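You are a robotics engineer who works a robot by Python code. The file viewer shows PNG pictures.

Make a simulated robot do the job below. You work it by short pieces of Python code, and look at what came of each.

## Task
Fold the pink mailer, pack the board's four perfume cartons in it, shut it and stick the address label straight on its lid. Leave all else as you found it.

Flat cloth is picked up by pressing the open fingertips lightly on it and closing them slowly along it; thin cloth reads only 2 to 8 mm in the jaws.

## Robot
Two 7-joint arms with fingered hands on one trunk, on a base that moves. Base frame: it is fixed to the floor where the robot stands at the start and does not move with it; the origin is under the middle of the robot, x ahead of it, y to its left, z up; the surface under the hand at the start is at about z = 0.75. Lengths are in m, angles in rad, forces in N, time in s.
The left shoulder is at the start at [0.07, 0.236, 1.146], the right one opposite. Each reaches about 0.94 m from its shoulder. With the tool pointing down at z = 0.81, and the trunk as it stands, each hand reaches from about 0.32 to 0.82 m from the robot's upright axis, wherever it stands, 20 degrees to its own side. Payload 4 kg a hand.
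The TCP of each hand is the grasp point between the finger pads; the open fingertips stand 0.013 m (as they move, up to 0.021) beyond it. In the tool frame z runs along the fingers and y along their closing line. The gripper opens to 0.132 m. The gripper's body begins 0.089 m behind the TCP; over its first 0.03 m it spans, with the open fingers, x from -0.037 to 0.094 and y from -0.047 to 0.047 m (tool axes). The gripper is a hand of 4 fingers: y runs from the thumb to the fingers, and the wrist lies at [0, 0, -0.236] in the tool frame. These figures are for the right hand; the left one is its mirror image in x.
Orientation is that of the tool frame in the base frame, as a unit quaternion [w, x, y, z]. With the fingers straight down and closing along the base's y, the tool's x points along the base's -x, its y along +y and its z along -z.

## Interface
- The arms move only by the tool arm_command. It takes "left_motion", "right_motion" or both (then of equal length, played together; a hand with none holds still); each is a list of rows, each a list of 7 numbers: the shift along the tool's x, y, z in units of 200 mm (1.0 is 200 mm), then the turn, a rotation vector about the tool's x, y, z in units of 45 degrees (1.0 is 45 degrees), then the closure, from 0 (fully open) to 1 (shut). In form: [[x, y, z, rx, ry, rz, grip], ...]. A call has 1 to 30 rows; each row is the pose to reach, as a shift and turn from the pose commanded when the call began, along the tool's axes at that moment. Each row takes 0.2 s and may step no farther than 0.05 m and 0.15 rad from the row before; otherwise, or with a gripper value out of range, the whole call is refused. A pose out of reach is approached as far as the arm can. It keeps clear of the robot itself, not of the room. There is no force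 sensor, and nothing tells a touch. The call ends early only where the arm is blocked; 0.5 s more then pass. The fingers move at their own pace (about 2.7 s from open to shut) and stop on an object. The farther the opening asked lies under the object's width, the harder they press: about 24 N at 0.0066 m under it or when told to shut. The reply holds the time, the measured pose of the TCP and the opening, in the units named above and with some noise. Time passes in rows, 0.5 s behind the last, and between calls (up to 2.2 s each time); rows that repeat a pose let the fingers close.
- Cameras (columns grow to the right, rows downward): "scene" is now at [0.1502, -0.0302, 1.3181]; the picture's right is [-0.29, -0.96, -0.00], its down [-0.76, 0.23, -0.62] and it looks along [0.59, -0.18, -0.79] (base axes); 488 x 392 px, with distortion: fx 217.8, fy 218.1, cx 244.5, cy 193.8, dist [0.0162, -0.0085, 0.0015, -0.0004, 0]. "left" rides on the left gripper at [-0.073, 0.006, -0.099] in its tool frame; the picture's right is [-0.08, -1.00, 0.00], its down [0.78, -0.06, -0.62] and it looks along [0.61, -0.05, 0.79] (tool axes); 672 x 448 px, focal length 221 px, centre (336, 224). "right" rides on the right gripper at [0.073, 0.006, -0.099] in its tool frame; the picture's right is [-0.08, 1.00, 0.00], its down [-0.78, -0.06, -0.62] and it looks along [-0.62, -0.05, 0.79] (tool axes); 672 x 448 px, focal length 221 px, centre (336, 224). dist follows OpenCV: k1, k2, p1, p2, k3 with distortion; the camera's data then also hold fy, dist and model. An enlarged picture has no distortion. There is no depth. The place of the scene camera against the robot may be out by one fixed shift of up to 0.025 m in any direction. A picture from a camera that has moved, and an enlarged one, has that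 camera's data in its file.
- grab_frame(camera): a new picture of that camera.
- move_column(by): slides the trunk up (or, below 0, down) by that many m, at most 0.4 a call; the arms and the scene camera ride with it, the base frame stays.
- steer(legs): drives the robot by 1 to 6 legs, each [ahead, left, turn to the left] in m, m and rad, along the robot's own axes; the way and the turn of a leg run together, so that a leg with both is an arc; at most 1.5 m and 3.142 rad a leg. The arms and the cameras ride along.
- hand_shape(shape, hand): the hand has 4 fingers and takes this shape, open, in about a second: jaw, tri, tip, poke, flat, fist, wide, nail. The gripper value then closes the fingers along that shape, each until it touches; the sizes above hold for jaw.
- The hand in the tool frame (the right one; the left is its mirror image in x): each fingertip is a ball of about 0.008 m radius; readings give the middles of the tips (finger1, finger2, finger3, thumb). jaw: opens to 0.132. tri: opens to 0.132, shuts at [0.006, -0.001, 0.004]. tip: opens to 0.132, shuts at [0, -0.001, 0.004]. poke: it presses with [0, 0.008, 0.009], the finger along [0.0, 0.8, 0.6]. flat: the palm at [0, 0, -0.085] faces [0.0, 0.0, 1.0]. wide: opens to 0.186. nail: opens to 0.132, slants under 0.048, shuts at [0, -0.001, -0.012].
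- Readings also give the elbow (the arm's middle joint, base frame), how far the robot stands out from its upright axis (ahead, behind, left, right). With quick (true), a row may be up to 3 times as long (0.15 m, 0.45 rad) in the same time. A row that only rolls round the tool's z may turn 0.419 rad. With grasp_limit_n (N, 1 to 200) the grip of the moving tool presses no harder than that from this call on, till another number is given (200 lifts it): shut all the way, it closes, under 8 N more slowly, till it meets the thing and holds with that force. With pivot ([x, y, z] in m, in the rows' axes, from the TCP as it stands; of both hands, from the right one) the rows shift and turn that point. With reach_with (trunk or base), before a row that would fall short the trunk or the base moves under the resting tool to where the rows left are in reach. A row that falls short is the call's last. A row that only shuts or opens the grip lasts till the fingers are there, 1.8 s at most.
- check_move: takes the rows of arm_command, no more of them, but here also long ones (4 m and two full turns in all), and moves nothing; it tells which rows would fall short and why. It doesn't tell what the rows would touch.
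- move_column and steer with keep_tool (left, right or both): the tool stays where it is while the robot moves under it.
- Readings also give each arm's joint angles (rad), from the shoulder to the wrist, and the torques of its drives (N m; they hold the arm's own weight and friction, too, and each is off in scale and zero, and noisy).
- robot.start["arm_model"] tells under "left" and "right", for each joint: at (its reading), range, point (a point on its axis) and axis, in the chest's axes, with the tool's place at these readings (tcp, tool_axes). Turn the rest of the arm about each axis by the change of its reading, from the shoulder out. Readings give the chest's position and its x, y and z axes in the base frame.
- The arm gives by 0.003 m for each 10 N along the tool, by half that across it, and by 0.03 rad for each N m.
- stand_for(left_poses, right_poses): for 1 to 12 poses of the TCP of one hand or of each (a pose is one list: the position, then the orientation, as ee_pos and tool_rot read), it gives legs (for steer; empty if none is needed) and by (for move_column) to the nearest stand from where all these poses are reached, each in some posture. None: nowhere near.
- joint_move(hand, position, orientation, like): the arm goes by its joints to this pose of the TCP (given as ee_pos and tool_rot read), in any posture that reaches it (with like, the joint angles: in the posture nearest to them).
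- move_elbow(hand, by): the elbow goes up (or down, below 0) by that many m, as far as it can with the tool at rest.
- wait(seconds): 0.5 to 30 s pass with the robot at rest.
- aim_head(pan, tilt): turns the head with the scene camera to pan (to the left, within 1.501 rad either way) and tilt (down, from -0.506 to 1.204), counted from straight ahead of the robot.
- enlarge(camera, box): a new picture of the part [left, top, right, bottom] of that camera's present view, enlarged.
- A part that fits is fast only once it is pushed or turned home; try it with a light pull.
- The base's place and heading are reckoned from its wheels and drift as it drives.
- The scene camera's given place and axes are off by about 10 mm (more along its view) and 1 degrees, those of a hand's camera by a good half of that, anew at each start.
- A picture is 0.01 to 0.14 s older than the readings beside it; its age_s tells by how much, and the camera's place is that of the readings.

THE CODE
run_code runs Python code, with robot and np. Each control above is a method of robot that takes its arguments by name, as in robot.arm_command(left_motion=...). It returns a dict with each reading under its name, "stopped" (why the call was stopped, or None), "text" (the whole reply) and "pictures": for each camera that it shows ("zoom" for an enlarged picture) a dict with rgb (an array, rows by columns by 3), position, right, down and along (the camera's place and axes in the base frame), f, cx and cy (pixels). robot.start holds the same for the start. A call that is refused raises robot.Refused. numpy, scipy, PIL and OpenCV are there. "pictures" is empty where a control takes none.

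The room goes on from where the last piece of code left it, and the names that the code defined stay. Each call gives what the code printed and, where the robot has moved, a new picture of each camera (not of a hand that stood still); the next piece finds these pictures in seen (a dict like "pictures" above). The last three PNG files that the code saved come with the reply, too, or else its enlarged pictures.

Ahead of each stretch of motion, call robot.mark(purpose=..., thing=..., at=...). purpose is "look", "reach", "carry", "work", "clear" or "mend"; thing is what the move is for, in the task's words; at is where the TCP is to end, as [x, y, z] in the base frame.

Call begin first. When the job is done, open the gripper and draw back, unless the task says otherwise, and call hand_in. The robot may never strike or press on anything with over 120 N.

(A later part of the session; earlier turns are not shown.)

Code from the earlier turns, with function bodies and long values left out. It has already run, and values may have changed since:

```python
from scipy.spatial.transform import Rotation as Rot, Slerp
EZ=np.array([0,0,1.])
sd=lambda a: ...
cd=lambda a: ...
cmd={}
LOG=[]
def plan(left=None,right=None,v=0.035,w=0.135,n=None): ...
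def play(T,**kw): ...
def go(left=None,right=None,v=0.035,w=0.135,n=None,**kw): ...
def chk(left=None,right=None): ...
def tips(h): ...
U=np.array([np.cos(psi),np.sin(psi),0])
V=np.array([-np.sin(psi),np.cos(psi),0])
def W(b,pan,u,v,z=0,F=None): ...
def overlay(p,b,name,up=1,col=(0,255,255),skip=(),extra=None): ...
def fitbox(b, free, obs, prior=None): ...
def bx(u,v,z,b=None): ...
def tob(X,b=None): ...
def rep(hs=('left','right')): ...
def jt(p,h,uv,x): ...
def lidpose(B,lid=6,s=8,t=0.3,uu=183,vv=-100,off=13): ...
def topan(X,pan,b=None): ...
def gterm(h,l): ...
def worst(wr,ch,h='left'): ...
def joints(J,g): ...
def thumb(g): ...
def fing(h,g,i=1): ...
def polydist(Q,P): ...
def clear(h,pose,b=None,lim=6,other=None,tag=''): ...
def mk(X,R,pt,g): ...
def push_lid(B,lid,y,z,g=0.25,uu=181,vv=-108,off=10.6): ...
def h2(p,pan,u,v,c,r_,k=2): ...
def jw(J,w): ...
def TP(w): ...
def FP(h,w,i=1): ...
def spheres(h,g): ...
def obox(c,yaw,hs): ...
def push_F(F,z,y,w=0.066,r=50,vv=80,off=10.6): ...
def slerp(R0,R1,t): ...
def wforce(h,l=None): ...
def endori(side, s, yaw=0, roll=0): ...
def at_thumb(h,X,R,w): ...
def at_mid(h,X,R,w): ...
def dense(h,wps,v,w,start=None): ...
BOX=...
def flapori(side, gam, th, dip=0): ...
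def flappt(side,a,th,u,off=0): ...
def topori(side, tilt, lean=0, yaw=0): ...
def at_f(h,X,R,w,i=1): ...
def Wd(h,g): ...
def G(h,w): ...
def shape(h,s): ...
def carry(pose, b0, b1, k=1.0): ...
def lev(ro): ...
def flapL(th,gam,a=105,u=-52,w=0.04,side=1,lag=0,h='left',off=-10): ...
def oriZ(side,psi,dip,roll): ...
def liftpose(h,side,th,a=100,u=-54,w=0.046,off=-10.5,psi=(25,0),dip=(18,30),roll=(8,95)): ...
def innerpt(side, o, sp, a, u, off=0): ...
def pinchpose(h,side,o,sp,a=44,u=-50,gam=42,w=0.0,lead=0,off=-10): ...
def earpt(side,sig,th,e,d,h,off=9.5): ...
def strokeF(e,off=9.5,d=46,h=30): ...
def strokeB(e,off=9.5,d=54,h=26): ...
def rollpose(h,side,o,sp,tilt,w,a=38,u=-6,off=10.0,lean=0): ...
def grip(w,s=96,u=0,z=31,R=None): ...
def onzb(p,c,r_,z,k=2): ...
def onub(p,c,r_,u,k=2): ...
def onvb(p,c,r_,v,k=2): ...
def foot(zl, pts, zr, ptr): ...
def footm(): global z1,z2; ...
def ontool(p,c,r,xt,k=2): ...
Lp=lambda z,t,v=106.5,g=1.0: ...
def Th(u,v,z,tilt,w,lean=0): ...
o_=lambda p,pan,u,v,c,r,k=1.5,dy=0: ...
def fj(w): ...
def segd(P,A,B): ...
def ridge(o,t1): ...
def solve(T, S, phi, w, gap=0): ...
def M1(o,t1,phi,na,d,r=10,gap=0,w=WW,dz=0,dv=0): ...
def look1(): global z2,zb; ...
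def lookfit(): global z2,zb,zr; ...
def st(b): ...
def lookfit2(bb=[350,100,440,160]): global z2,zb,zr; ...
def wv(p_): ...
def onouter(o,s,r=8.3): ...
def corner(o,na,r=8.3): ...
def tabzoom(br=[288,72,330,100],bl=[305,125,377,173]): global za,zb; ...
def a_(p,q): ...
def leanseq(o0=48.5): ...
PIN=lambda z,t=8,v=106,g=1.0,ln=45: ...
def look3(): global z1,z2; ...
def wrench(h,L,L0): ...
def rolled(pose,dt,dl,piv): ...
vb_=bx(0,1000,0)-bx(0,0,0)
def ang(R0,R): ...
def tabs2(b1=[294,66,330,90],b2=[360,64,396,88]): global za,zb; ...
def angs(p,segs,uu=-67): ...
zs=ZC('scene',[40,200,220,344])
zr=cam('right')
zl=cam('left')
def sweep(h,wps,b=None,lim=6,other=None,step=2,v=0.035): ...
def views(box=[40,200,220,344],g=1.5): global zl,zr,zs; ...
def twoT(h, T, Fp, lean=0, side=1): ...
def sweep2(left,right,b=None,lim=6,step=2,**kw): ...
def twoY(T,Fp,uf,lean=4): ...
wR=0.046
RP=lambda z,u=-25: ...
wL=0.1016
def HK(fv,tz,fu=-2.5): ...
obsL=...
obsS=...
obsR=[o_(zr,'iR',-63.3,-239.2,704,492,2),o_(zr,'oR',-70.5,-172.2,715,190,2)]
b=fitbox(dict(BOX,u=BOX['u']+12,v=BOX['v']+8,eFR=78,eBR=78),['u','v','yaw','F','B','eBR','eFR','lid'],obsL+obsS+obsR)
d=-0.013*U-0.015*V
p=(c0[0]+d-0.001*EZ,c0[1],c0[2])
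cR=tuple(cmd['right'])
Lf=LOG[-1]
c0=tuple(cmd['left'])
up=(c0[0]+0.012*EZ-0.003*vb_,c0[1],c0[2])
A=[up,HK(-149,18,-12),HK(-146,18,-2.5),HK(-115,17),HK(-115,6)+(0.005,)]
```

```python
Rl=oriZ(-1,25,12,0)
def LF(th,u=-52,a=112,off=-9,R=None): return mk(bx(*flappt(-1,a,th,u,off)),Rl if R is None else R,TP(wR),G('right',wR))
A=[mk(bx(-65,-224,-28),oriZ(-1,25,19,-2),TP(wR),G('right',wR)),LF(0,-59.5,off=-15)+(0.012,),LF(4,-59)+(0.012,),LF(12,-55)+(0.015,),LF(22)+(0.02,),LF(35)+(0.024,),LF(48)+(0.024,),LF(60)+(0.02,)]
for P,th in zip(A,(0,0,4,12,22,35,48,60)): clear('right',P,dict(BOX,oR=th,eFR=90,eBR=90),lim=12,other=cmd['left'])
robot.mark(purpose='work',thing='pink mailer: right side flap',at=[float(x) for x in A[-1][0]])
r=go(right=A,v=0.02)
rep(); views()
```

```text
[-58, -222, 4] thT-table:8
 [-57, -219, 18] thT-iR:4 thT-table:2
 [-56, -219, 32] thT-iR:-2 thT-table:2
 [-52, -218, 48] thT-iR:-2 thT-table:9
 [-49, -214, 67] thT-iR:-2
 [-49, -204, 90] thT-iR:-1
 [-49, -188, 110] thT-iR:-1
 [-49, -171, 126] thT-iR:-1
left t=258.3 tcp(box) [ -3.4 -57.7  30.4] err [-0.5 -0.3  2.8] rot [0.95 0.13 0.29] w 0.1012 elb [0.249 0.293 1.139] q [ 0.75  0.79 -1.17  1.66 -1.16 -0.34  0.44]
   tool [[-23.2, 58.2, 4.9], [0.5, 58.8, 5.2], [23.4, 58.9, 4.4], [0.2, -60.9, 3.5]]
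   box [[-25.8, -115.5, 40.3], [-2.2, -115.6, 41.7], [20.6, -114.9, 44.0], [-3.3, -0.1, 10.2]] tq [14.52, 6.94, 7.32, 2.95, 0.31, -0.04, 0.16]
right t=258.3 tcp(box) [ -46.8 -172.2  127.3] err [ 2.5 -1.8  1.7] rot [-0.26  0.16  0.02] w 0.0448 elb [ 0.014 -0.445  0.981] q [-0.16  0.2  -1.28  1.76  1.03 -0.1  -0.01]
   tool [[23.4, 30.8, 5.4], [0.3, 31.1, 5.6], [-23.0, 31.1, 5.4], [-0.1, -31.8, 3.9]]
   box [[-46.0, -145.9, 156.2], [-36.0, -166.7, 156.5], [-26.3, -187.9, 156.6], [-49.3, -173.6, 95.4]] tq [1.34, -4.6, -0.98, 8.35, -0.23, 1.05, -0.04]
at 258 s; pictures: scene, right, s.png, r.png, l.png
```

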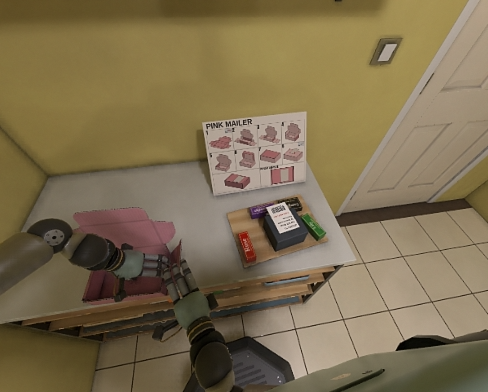

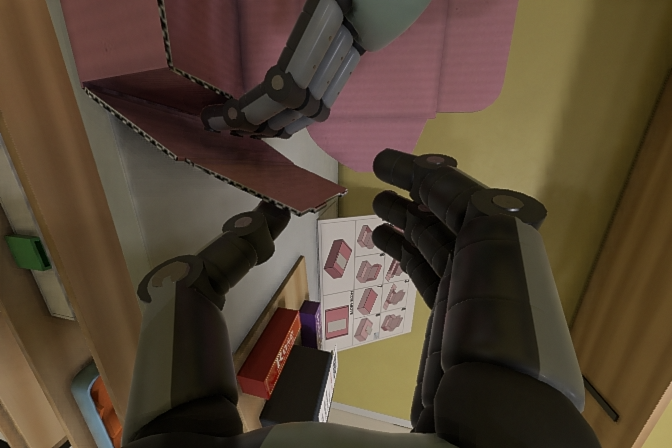

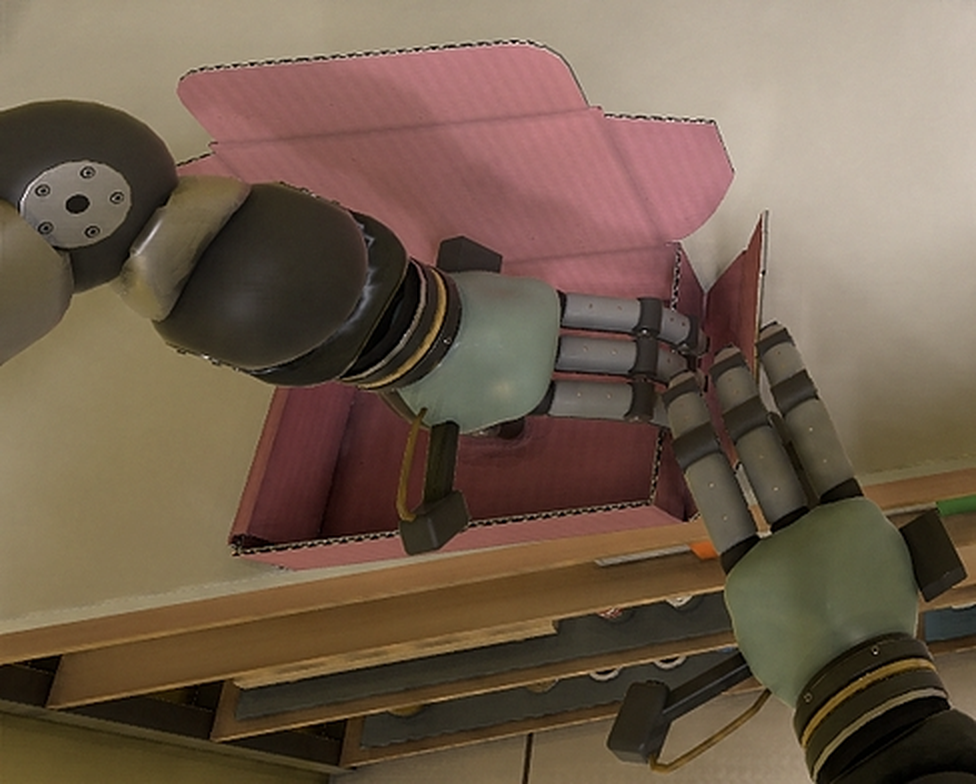

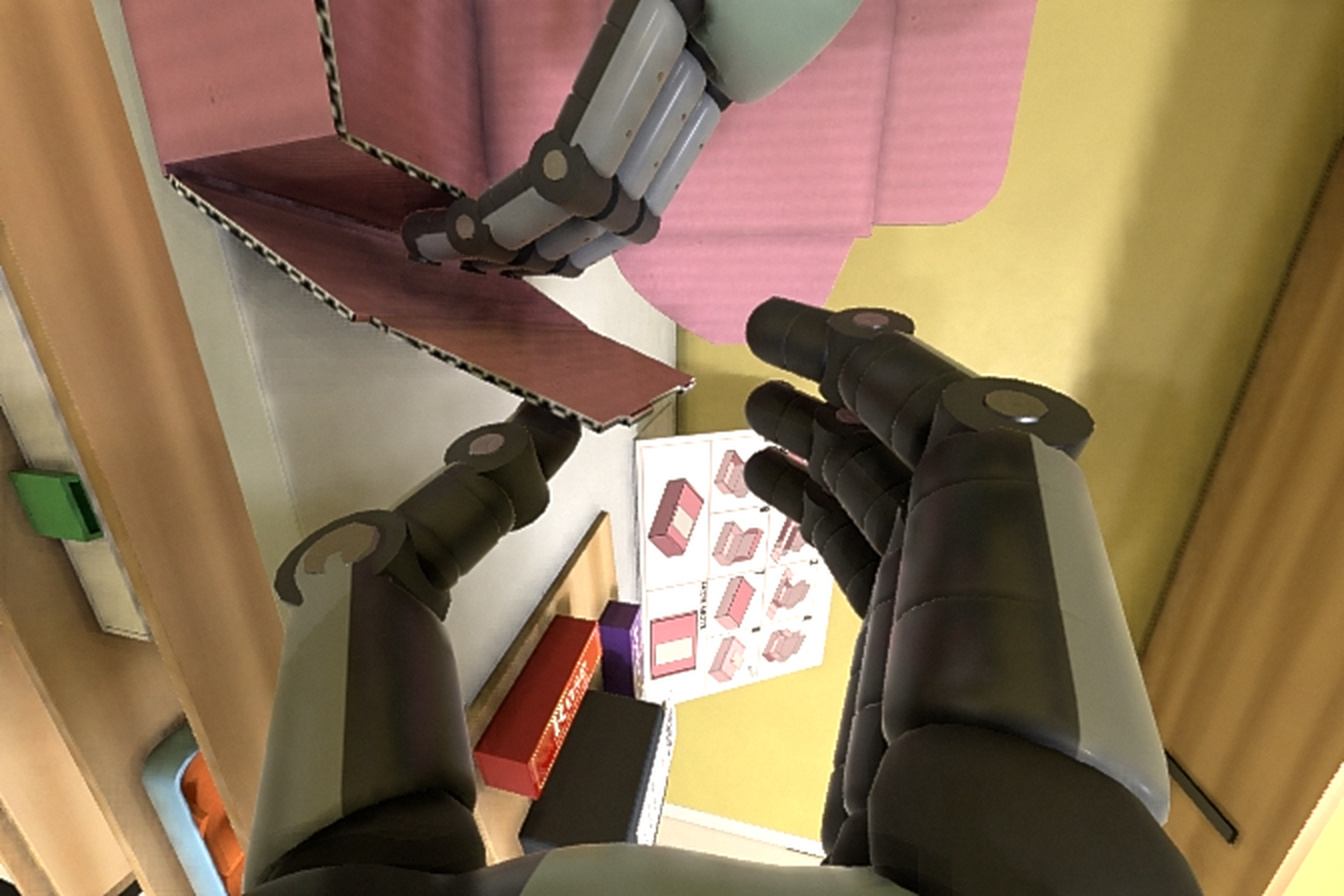

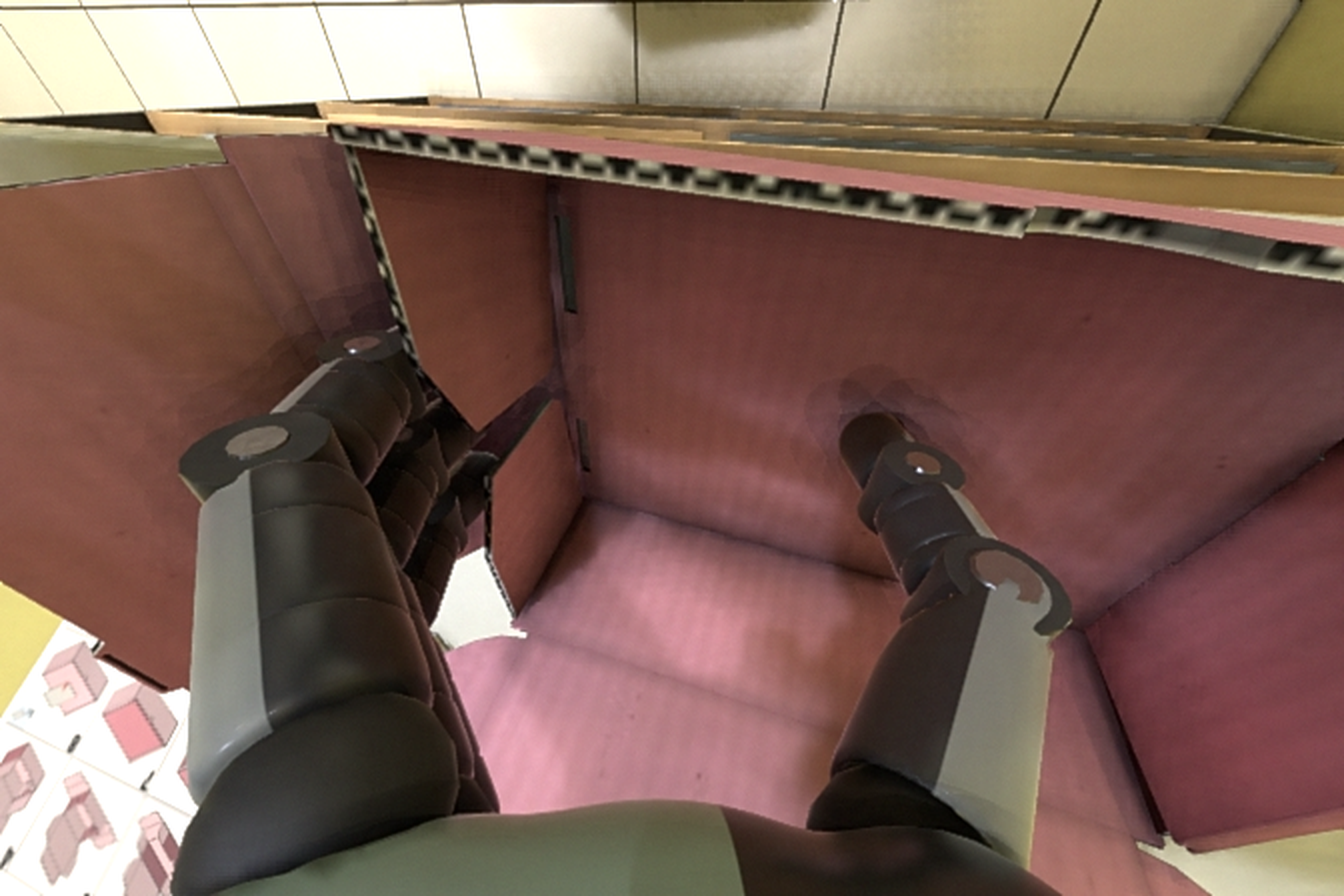

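```python
bq=fitbox(dict(BOX,oR=55,sR=3,iR=3),['oR','sR','iR'],[o_(zr,'oR',-70.5,-172.2,355,318,2),o_(zr,'iR',-63.3,-239.2,598,429,2),o_(zr,'iR',63.3,-239.2,690,383,2),o_(zr,'iR',-66.3,-178,385,326,2)],prior={'sR':0.05,'iR':0.05})
Tc=tob(cmd['left'][0]+cmd['left'][1]@TP(wL)); print(Tc)
LT=lambda t: at_thumb('left',(Tc[0],Tc[1]+0.14*(t-17),Tc[2]),topori(1,t,4),wL)
AL=[LT(25),LT(33),LT(41),LT(49)]
AR=[LF(63),LF(70),LF(80),LF(91)]
for P,Q,th in zip(AL,AR,(58,65,75,86)):
    bq2=dict(BOX,oR=th,sR=5,iR=6,eFR=90,eBR=90); clear('left',P,bq2,lim=14,other=Q); clear('right',Q,bq2,lim=8)
print(chk(left=AL,right=AR)['text'][:0])
robot.mark(purpose='work',thing='pink mailer: right side flap',at=[float(x) for x in AR[-1][0]])
Tl=plan(left=AL,n=7)['left']; Tr=plan(right=AR,n=6)['right']
Tl=Tl+[Tl[-1]]; Tr=[tuple(cmd['right'])]*(len(Tl)-len(Tr))+Tr
r=play({'left':Tl,'right':Tr})
rep(); views()
```

```text
{'oR': 55.8, 'sR': 13.5, 'iR': -2.3} res [2.3 0.9 1.9 0.5]
[-2.56810768 -0.34118545  6.        ]
 [-3, -53, 35] thT-base:-3 f1d-eFR:-6 f2T-eFR:0 f2T-eBR:5 f3T-eBR:-6 thT-table:-1
 [-49, -166, 129] thT-iR:-2
 [-3, -47, 42] thT-base:-3 f1T-eFR:3 f2T-eFR:13 f3T-eBR:8 thT-table:-1
 [-49, -154, 135] thT-iR:-2
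 [-3, -40, 49] thT-base:-3 thT-table:-1
 [-49, -135, 142] thT-iR:-2
 [-3, -33, 55] thT-base:-3 thT-table:-1
 [-49, -114, 145] thT-iR:-2
every row is in reach
left fingertips at the last pose, as now bent (base frame): [[0.424, -0.007, 0.847], [0.447, -0.01, 0.848], [0.469, -0.013, 0.849], [0.46, 0.068, 0.759]]
right fingertips at the last pose, as now bent (base frame): [[0.401, -0.016, 0.928], [0.408, -0.038, 0.928], [0.413, -0.06, 0.928], [0.393, -0.042, 0.867]]

left t=260.6 tcp(box) [ -2.4 -30.6  58.4] err [0.6 2.1 3.9] rot [0.71 0.02 0.41] w 0.101 elb [0.219 0.323 1.149] q [ 0.66  0.9  -1.07  1.37 -1.05  0.39  0.1 ]
   tool [[-23.2, 58.2, 4.9], [0.5, 58.8, 5.2], [23.4, 58.9, 4.4], [0.3, -59.3, 3.6]]
   box [[-24.8, -74.3, 97.5], [-1.1, -73.5, 98.9], [21.6, -71.7, 100.5], [-2.1, 6.2, 11.8]] tq [13.7, 8.12, 6.84, 3.2, 0.63, -0.23, 0.19]
right t=260.6 tcp(box) [ -48.4 -114.2  145.8] err [ 0.9 -0.4  0.5] rot [-0.22  0.22 -0.05] w 0.0459 elb [ 0.025 -0.391  0.981] q [-0.13  0.05 -1.3   1.69  1.05 -0.13 -0.09]
   tool [[23.4, 30.8, 5.4], [0.3, 31.1, 5.6], [-23.0, 31.1, 5.4], [-0.3, -31.5, 3.4]]
   box [[-47.6, -87.9, 174.7], [-37.6, -108.8, 175.0], [-27.9, -130.0, 175.1], [-51.3, -115.9, 114.3]] tq [2.13, -7.34, -1.39, 8.37, -0.49, 0.91, 0.05]
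at 261 s; pictures: scene, right, left, s.png, r.png, l.png
```

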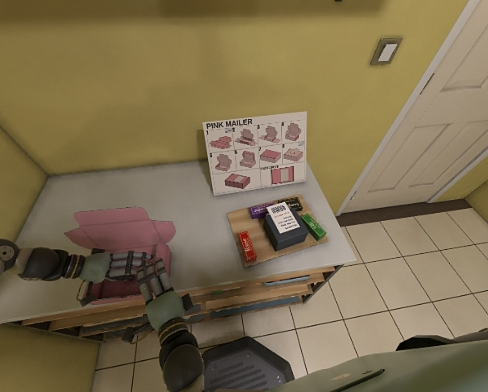

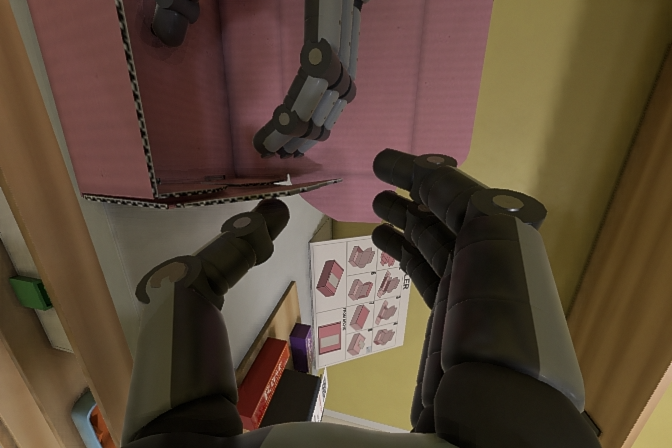

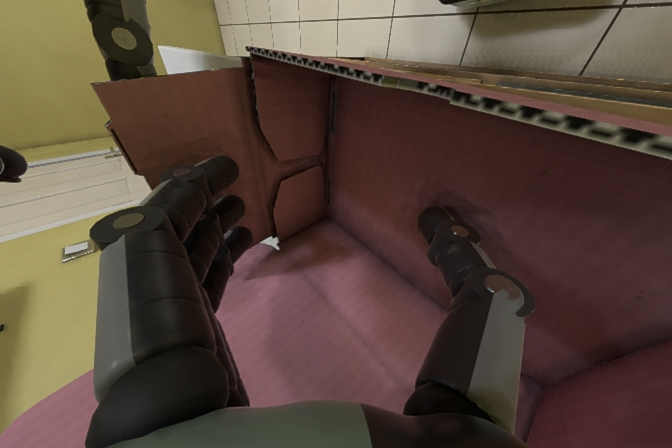

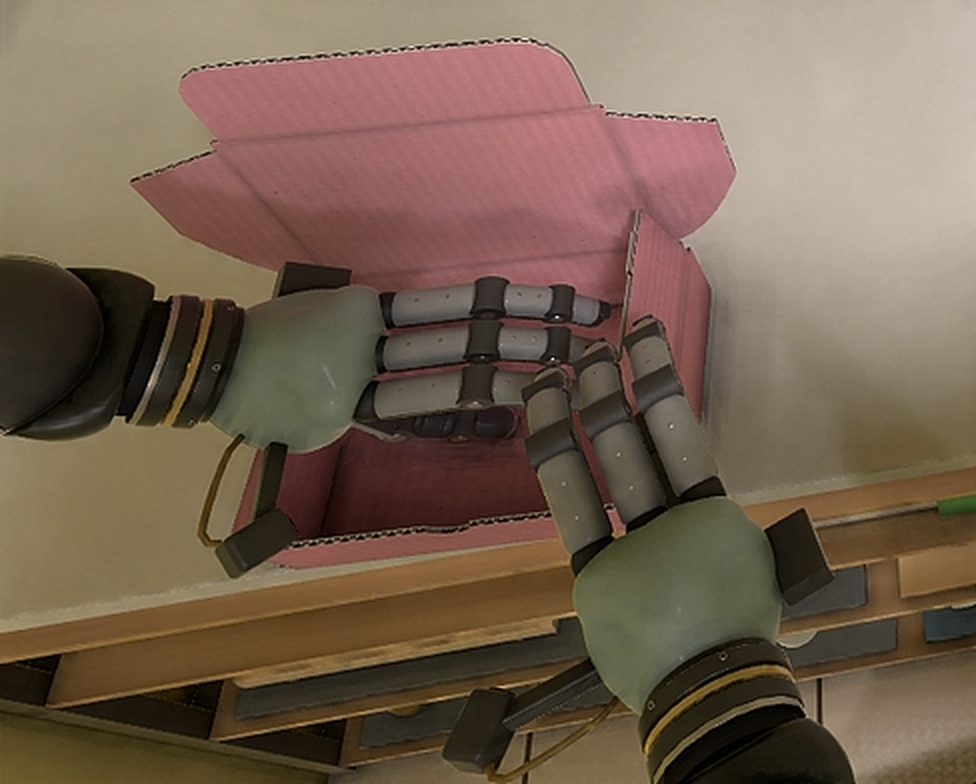

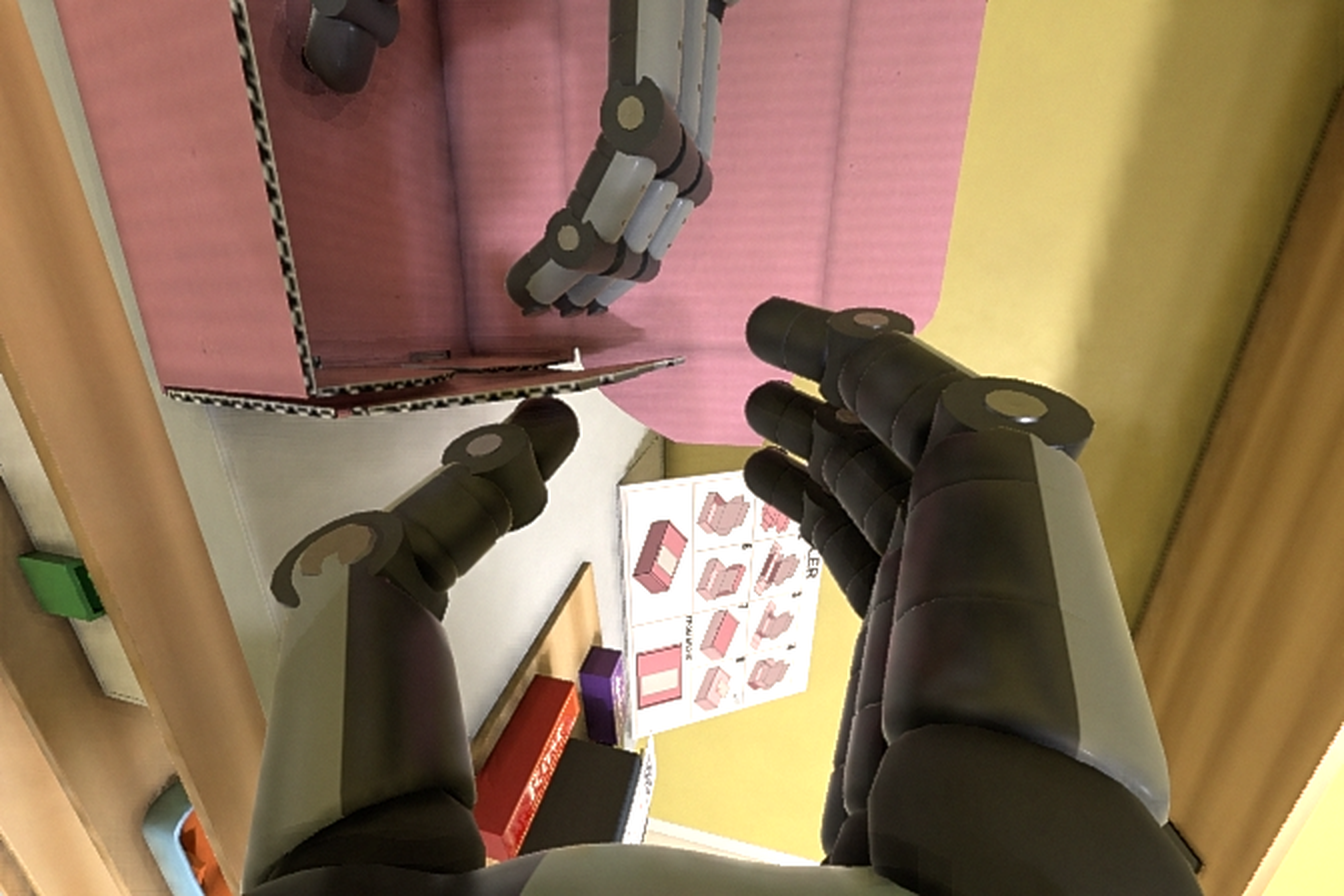

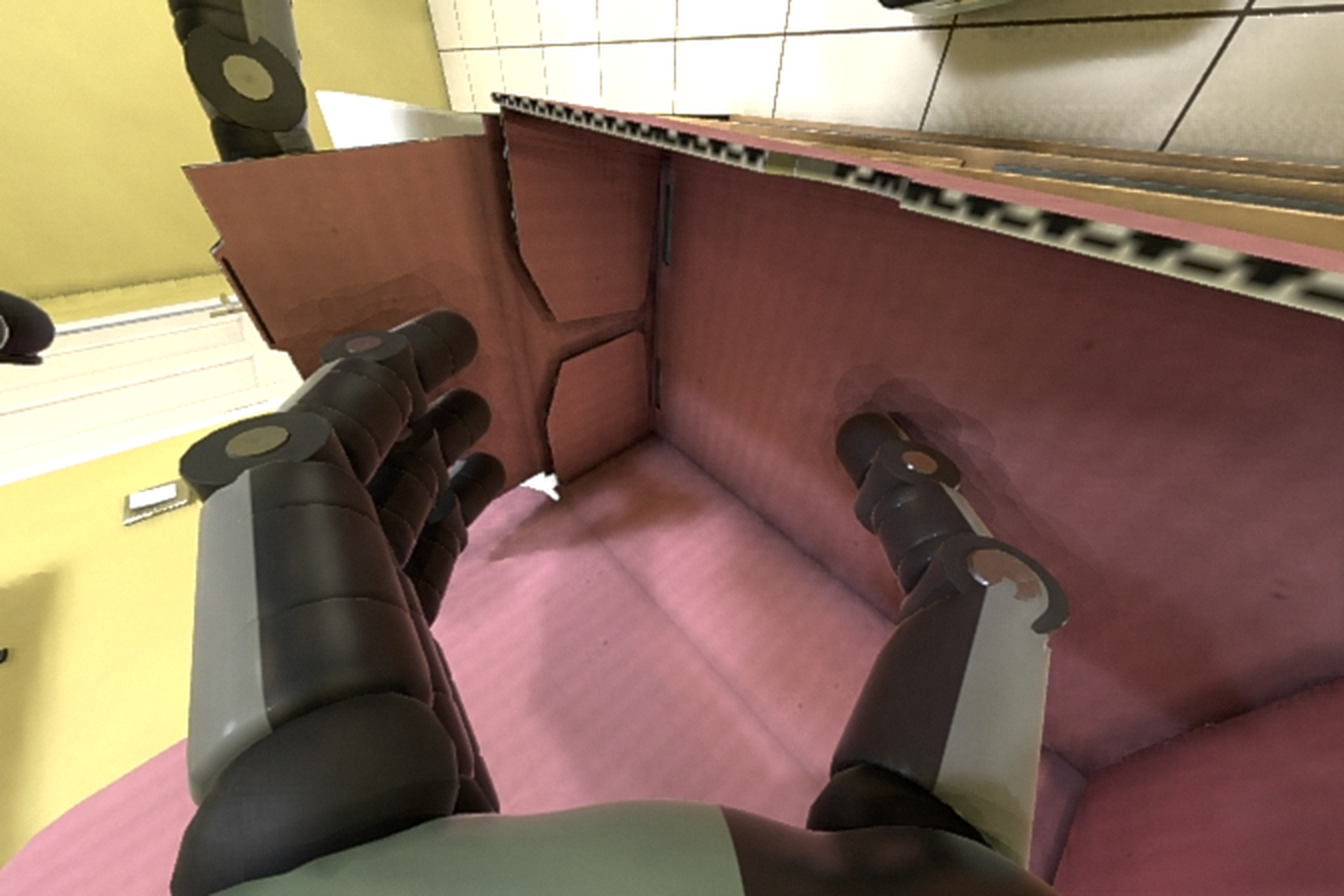

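```python
W1=0.019; wP=0.03
def FR(u,v,z,t,ln): return at_f('right',(u,v,z),topori(-1,t,ln),W1)
def TR(u,v,z,t,ln,w=W1): return at_thumb('right',(u,v,z),topori(-1,t,ln),w)
def chord(th,a,off=-9): return flappt(-1,a,th,0,off)[1:]
def onpan(ph,s,S=(-105.5,68),off=8.3): return S[0]+s*cd(ph)-off*sd(ph), S[1]+s*sd(ph)+off*cd(ph)
R0=FR(-14,-222,82,68,22)
ROLL=[(FR(-14,*chord(52,121),68,22),(47,8)),(FR(-14,*chord(66,120),65,21),(61,12)),(FR(-14,*chord(80,118),60,20),(75,13)),(FR(-14,*chord(93,114),55,20),(88,14)),
      (FR(-14,*onpan(60,36),50,20),(91,29)),(FR(-14,*onpan(35,29),45,20),(91,54)),(TR(-14,-115.5,62,28,20),(91,83)),(TR(-14,-115.5,58,16,20),(91,108)),(TR(-14,-115.5,42,10,20),(91,140)),(TR(-14,-115.5,27,8,20),(91,152))]
LPIN=lambda z: at_thumb('left',(4,26,z),topori(1,30,4),wP)
for P,(o,d) in ROLL:
    bq=dict(BOX,oR=o,sR=d*0.45,iR=d*0.55,eFR=90,eBR=90); clear('right',P,bq,lim=8,other=LPIN(7)); clear('left',LPIN(7),bq,lim=12,tag='     L')
PINR=lambda z,t=8,v=-105.5,g=1.0,ln=20,u=-14: mk(bx(u,v,z),topori(-1,t,ln),[0,0,0.003],g)
LPR=lambda z,v=-102.5,t=35,u=36: at_f('left',(u,v,z),topori(1,t,2),wP)
bq=dict(BOX,oR=90,sR=72,iR=108,eFR=90,eBR=90)
clear('right',PINR(27),bq,lim=25,other=LPR(74)); clear('left',LPR(74),bq,lim=25,other=PINR(27))
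r=chk(right=[R0]+[P for P,_ in ROLL]+[PINR(27),PINR(27),PINR(27)],left=[LPIN(22)]+[LPIN(7)]*11+[LPR(95,-70),LPR(62)])
```

```text
[-16, -200, 75] f1d-iR:-8 f2d-iR:-7 f3d-iR:-0
     L [4, 6, 23] thT-base:-2 thT-table:0
 [-16, -177, 92] f1d-iR:-8 f2d-iR:-1 f3d-iR:6
     L [4, 6, 23] thT-base:-2 thT-table:0
 [-16, -150, 102] f1T-iR:-5 f2T-iR:1
     L [4, 6, 23] thT-base:-2 thT-table:0
 [-16, -125, 103] f1T-iR:-5 f2T-iR:2
     L [4, 6, 23] thT-base:-2 thT-table:0
 [-16, -110, 93] thT-oR:8 thT-sR:5 f1T-iR:-9 f2T-iR:-1 f3T-iR:7 thT-iR:5
     L [4, 6, 23] thT-base:-2 thT-table:0
 [-16, -102, 82] thT-eFR:5 thT-oR:-3 thT-sR:-3 f1T-iR:-8 f2T-iR:-0 f3T-iR:7 thT-iR:-0
     L [4, 6, 23] thT-base:-2 thT-table:0
 [-15, -100, 74] thT-eFR:4 thT-oR:-1 thT-sR:-1 f1T-iR:-8 f2T-iR:-0 f3T-iR:7 thT-iR:4
     L [4, 6, 23] thT-base:-2 thT-table:0
 [-15, -98, 67] thT-eFR:2 thT-oR:-1 thT-sR:0 f1T-iR:-8 f2T-iR:-1 f3T-iR:5 thT-iR:6
     L [4, 6, 23] thT-base:-2 f1d-iR:10 f3d-iR:12 thT-table:0
 [-15, -97, 49] thT-eFR:0 thT-oR:-2 f1T-iR:-7 f2T-iR:-3 f3T-iR:1
     L [4, 6, 23] thT-base:-2 thT-table:0
 [-15, -97, 33] thT-eFR:0 thT-oR:-2 f1T-iR:-7 f2T-iR:-4 f3T-iR:-2
     L [4, 6, 23] thT-base:-2 thT-table:0
 [-15, -106, 30] f1T-base:10 f2T-base:18 thT-base:17 f1p-F:13 f1T-eFR:0 f2T-eFR:-1 f3T-eFR:8 thT-eFR:0 f2T-eBR:13 f3T-eBR:-2 thT-eBR:13 f1T-oR:3 f2T-oR:2 f3T-oR:1 thT-oR:-3 f1p-sR:19 f2m-sR:18 f3m-sR:15 thd-sR:22 f1T-iR:-3 f2T-iR:-4 f3T-iR:-5 thT-iR:3 f1T-table:13 f2T-table:20 thT-table:18 f2m-OTHER:25 f3m-OTHER:7 palm-OTHER:8 fin-OTHER:6
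 [36, -81, 65] f3T-B:13 f3T-lid:10 palm-lid:12 fin-lid:-2 cuff-lid:21 palm-tuck:21 fin-tuck:19 cuff-tuck:23 wrist-tuck:16 f1T-eFR:23 f1T-eBR:11 f2T-eBR:4 f3T-eBR:6 f3T-dR:10 f1T-oR:2 f2T-oR:3 f3T-oR:4 f1T-sR:-1 f2T-sR:0 f3T-sR:1 f1T-iR:-1 f2T-iR:0 f3T-iR:1 f1m-OTHER:6 f2T-OTHER:22 thT-OTHER:13
every row is in reach
left fingertips at the last pose, as now bent (base frame): [[0.452, -0.069, 0.834], [0.475, -0.072, 0.835], [0.497, -0.076, 0.836], [0.491, 0.023, 0.768]]
right fingertips at the last pose, as now bent (base frame): [[0.417, -0.004, 0.775], [0.438, -0.008, 0.782], [0.459, -0.013, 0.791], [0.426, -0.07, 0.776]]
at 261 s; pictures: scene
```

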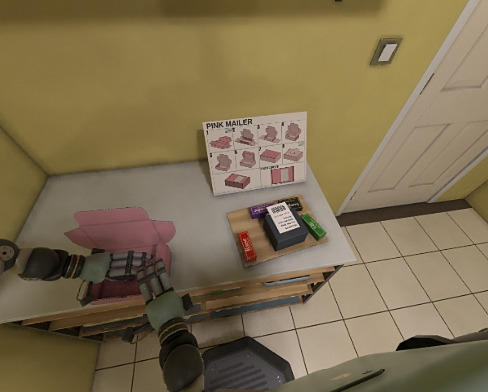

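```python
R0=FR(-14,-234,84,68,22)
Rb1=mk(bx(-54,-236,84),Rl,TP(wR),G('right',wR))
Rmid=Rot.from_rotvec(0.5*Rot.from_matrix(R0[1]@Rl.T).as_rotvec()).as_matrix()@Rl
Rb2=mk(bx(-36,-254,68),Rmid,TP(0.03),G('right',0.03))
Tr=plan(right=[LF(78),LF(62),Rb1,Rb2,R0],v=0.03)['right']
c0=tuple(cmd['left'])
Tl=plan(left=[(c0[0]+0.014*EZ,c0[1],c0[2],0.008),at_thumb('left',(0,14,28),topori(1,44,4),0.085),LPIN(26)])['left']
Tl=[c0]*6+Tl; n=max(len(Tl),len(Tr)); Tl+= [Tl[-1]]*(n-len(Tl)); Tr+=[Tr[-1]]*(n-len(Tr)); print(n)
bq=dict(BOX,oR=44,sR=5,iR=3,eFR=80,eBR=80)
for i in range(3,n,2): clear('right',Tr[i],bq,lim=12,tag=str(i)); clear('left',Tl[i],bq,lim=12,tag='    L')
robot.mark(purpose='reach',thing='pink mailer: right side flap',at=[float(x) for x in R0[0]])
r=play({'left':Tl,'right':Tr})
rep(); views()
```

```text
16
3 [-50, -206, 122] thT-iR:4
    L [-3, -33, 55] thT-base:-3 thT-table:-1
5 [-47, -239, 110] 
    L [-3, -33, 55] thT-base:-3 thT-table:-1
7 [-37, -249, 95] 
    L [-3, -33, 66] thT-base:9 thT-table:11
9 [-25, -247, 81] 
    L [0, -21, 67] 
11 [-16, -245, 70] 
    L [1, -11, 58] 
13 [-16, -245, 70] 
    L [3, -1, 49] 
15 [-16, -245, 70] 
    L [4, 6, 42] 
left t=264.3 tcp(box) [ 1.6  5.6 40.3] err [-2.2 -0.7 -1.7] rot [ 0.08  0.23 -0.01] w 0.0338 elb [0.223 0.324 1.162] q [ 0.73  0.92 -1.12  1.48 -1.09  0.06  0.18]
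   tool [[-22.3, 24.4, 5.0], [-0.2, 23.7, 4.3], [22.6, 23.8, 4.8], [-0.6, -28.3, 3.9]]
   box [[-20.3, -18.8, 46.9], [1.7, -17.1, 48.4], [24.5, -16.7, 49.3], [1.2, 28.1, 22.8]] tq [18.01, 9.21, 9.5, 4.28, 0.29, 0.44, 0.3]
right t=264.3 tcp(box) [ -13.7 -245.7   69.9] err [ 2.2 -1.   0.4] rot [-0.03  0.25  0.36] w 0.0195 elb [ 0.134 -0.638  1.077] q [ 0.26  0.82 -1.32  1.84  0.18 -0.01  0.41]
   tool [[22.8, 16.8, 4.9], [0.2, 17.9, 5.6], [-23.1, 18.5, 5.1], [0.3, -19.5, 3.1]]
   box [[-33.0, -227.4, 80.6], [-11.8, -234.1, 84.5], [9.7, -242.3, 88.4], [-12.8, -250.3, 50.7]] tq [7.21, 5.02, 4.28, 6.69, 1.03, 0.78, -0.01]
at 264 s; pictures: scene, right, left, s.png, r.png, l.png
```

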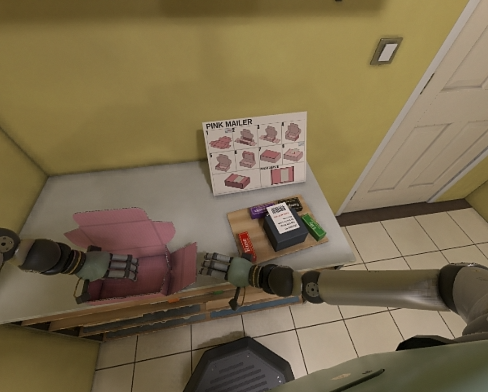

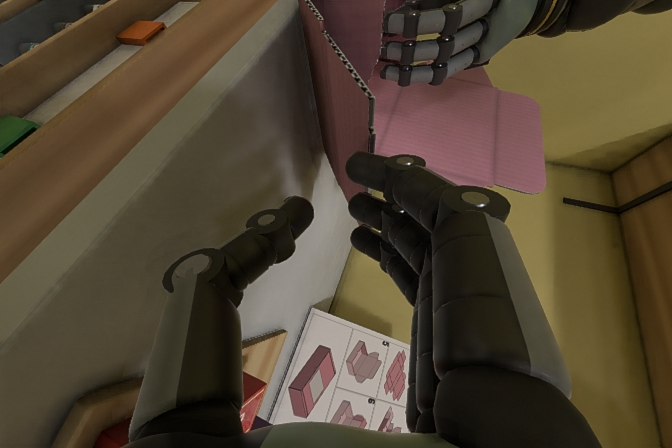

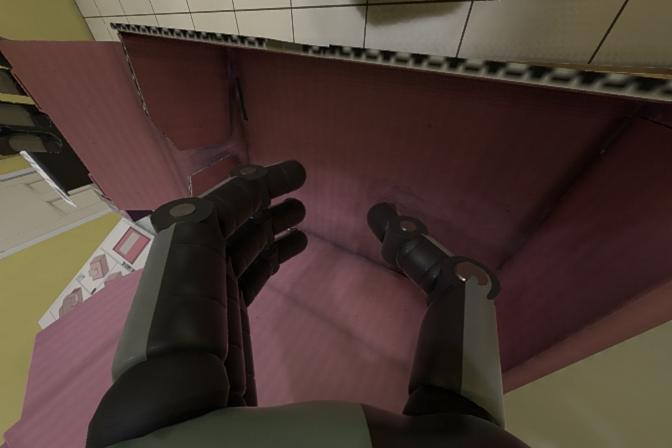

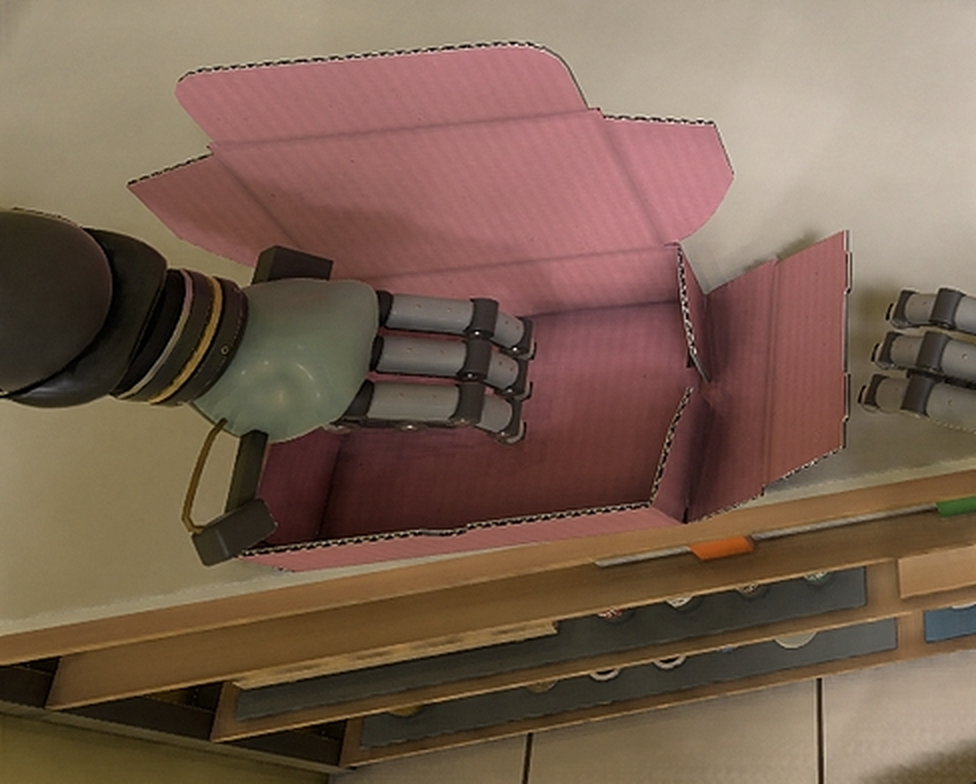

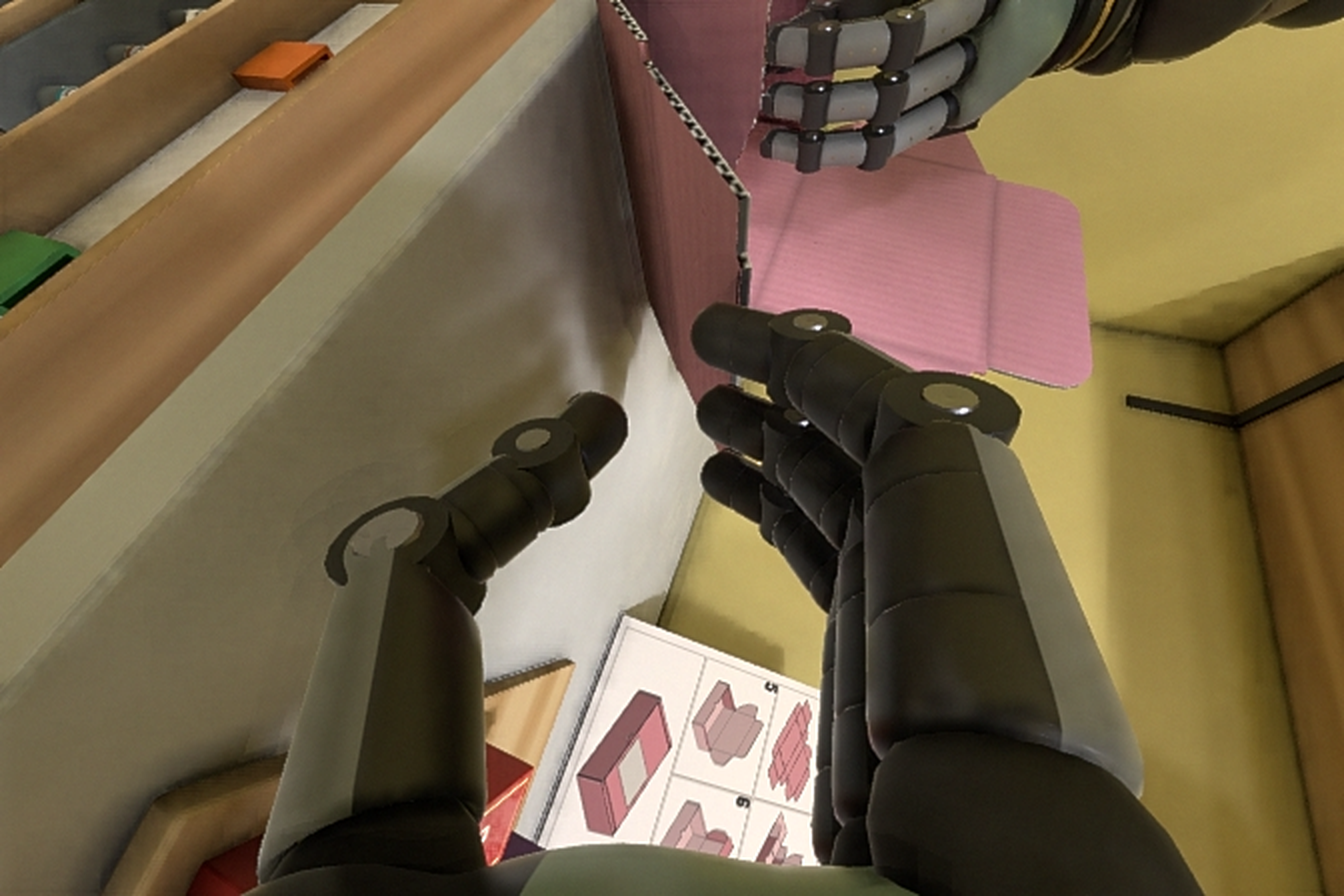

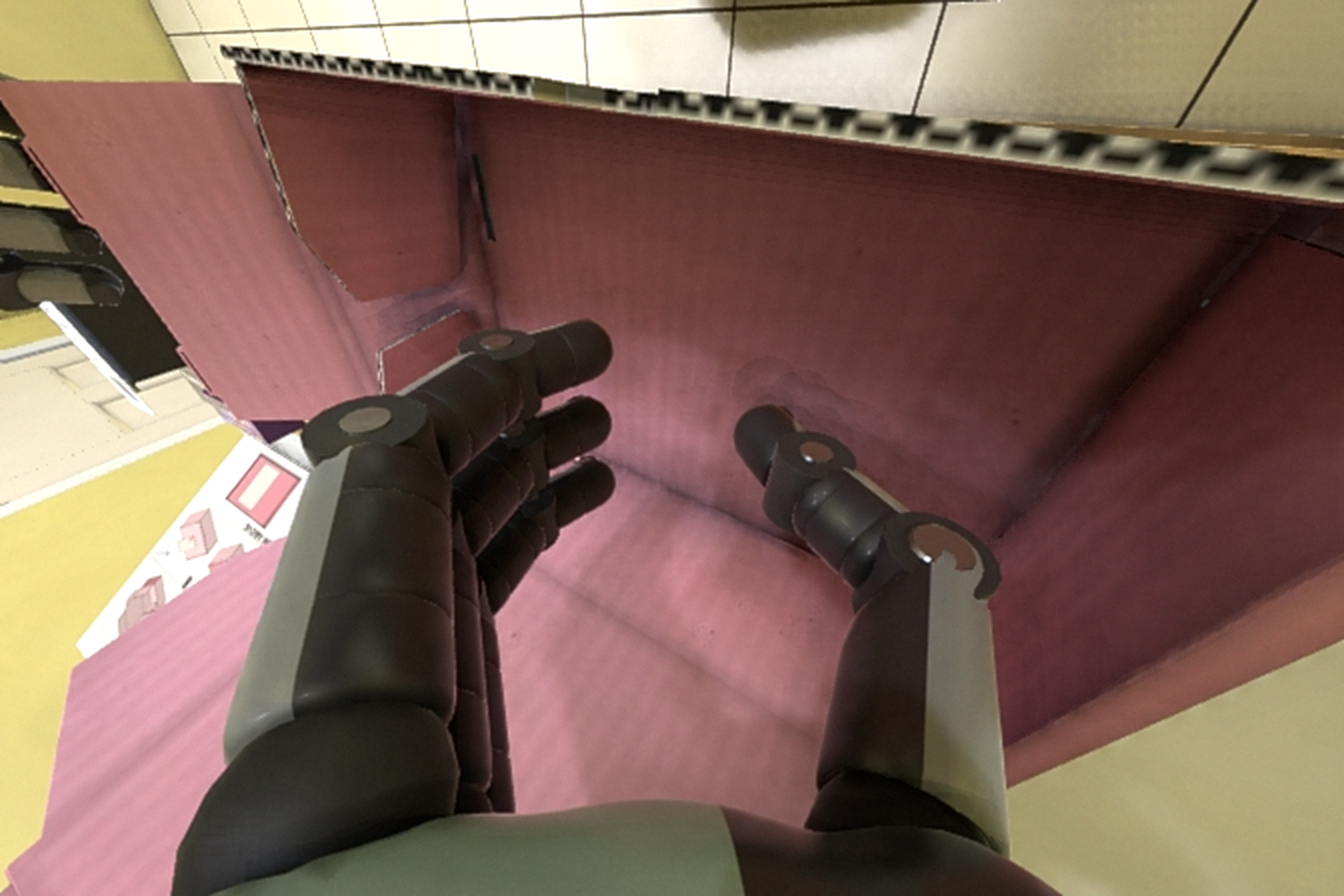

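```python
obsS=[o_(zs,'lid',266,-97.5,600,110,2),o_(zs,'F',-132,-105.3,650,505,2),o_(zs,'B',131.5,-105.3,678,245,2),o_(zs,'iR',63.3,-239.2,847,231,2),o_(zs,'iR',-63.3,-239.2,845,449,2),o_(zs,'oR',70.5,-172.2,775,260,2),o_(zs,'oR',-70.5,-172.2,763,494,2)]
obsL=[o_(zl,'base',-51,-99.7,478,153,2),o_(zl,'base',-22,-99.7,495,241,2),o_(zl,'F',-132,-105.3,225,50,2),o_(zl,'iR',63.3,-239.2,240,421,2),o_(zl,'eFR',-114,-170,357,302,2),o_(zl,'eBR',114,-170,378,350,2)]
obsR=[o_(zr,'iR',-63.3,-239.2,747,197,2),o_(zr,'oR',-70.5,-172.2,641,40,2)]
b=fitbox(dict(BOX,oR=43,sR=4,iR=2,eFR=80,eBR=80),['u','v','yaw','oR','sR','iR','eFR','eBR'],obsS+obsL+obsR,prior={'sR':0.1,'iR':0.1})
overlay(zs,b,'s.png',2); overlay(zl,b,'l.png',2); overlay(zr,b,'r.png',2)
print(np.round(tob(W(b,'iR',0,-239.2),b),1))
```

```text
{'u': -140.9, 'v': -31.9, 'yaw': -2.4, 'oR': 36.2, 'sR': 3.2, 'iR': 1.5, 'eFR': 79.3, 'eBR': 77.6} res [0.6 1.3 1.2 0.4 0.1 1.  2.1 2.  1.8 1.2 0.2 0.9 2.2 0.4 1. ]
[  -0.  -210.    81.5]
at 264 s; pictures: s.png, l.png, r.png
```

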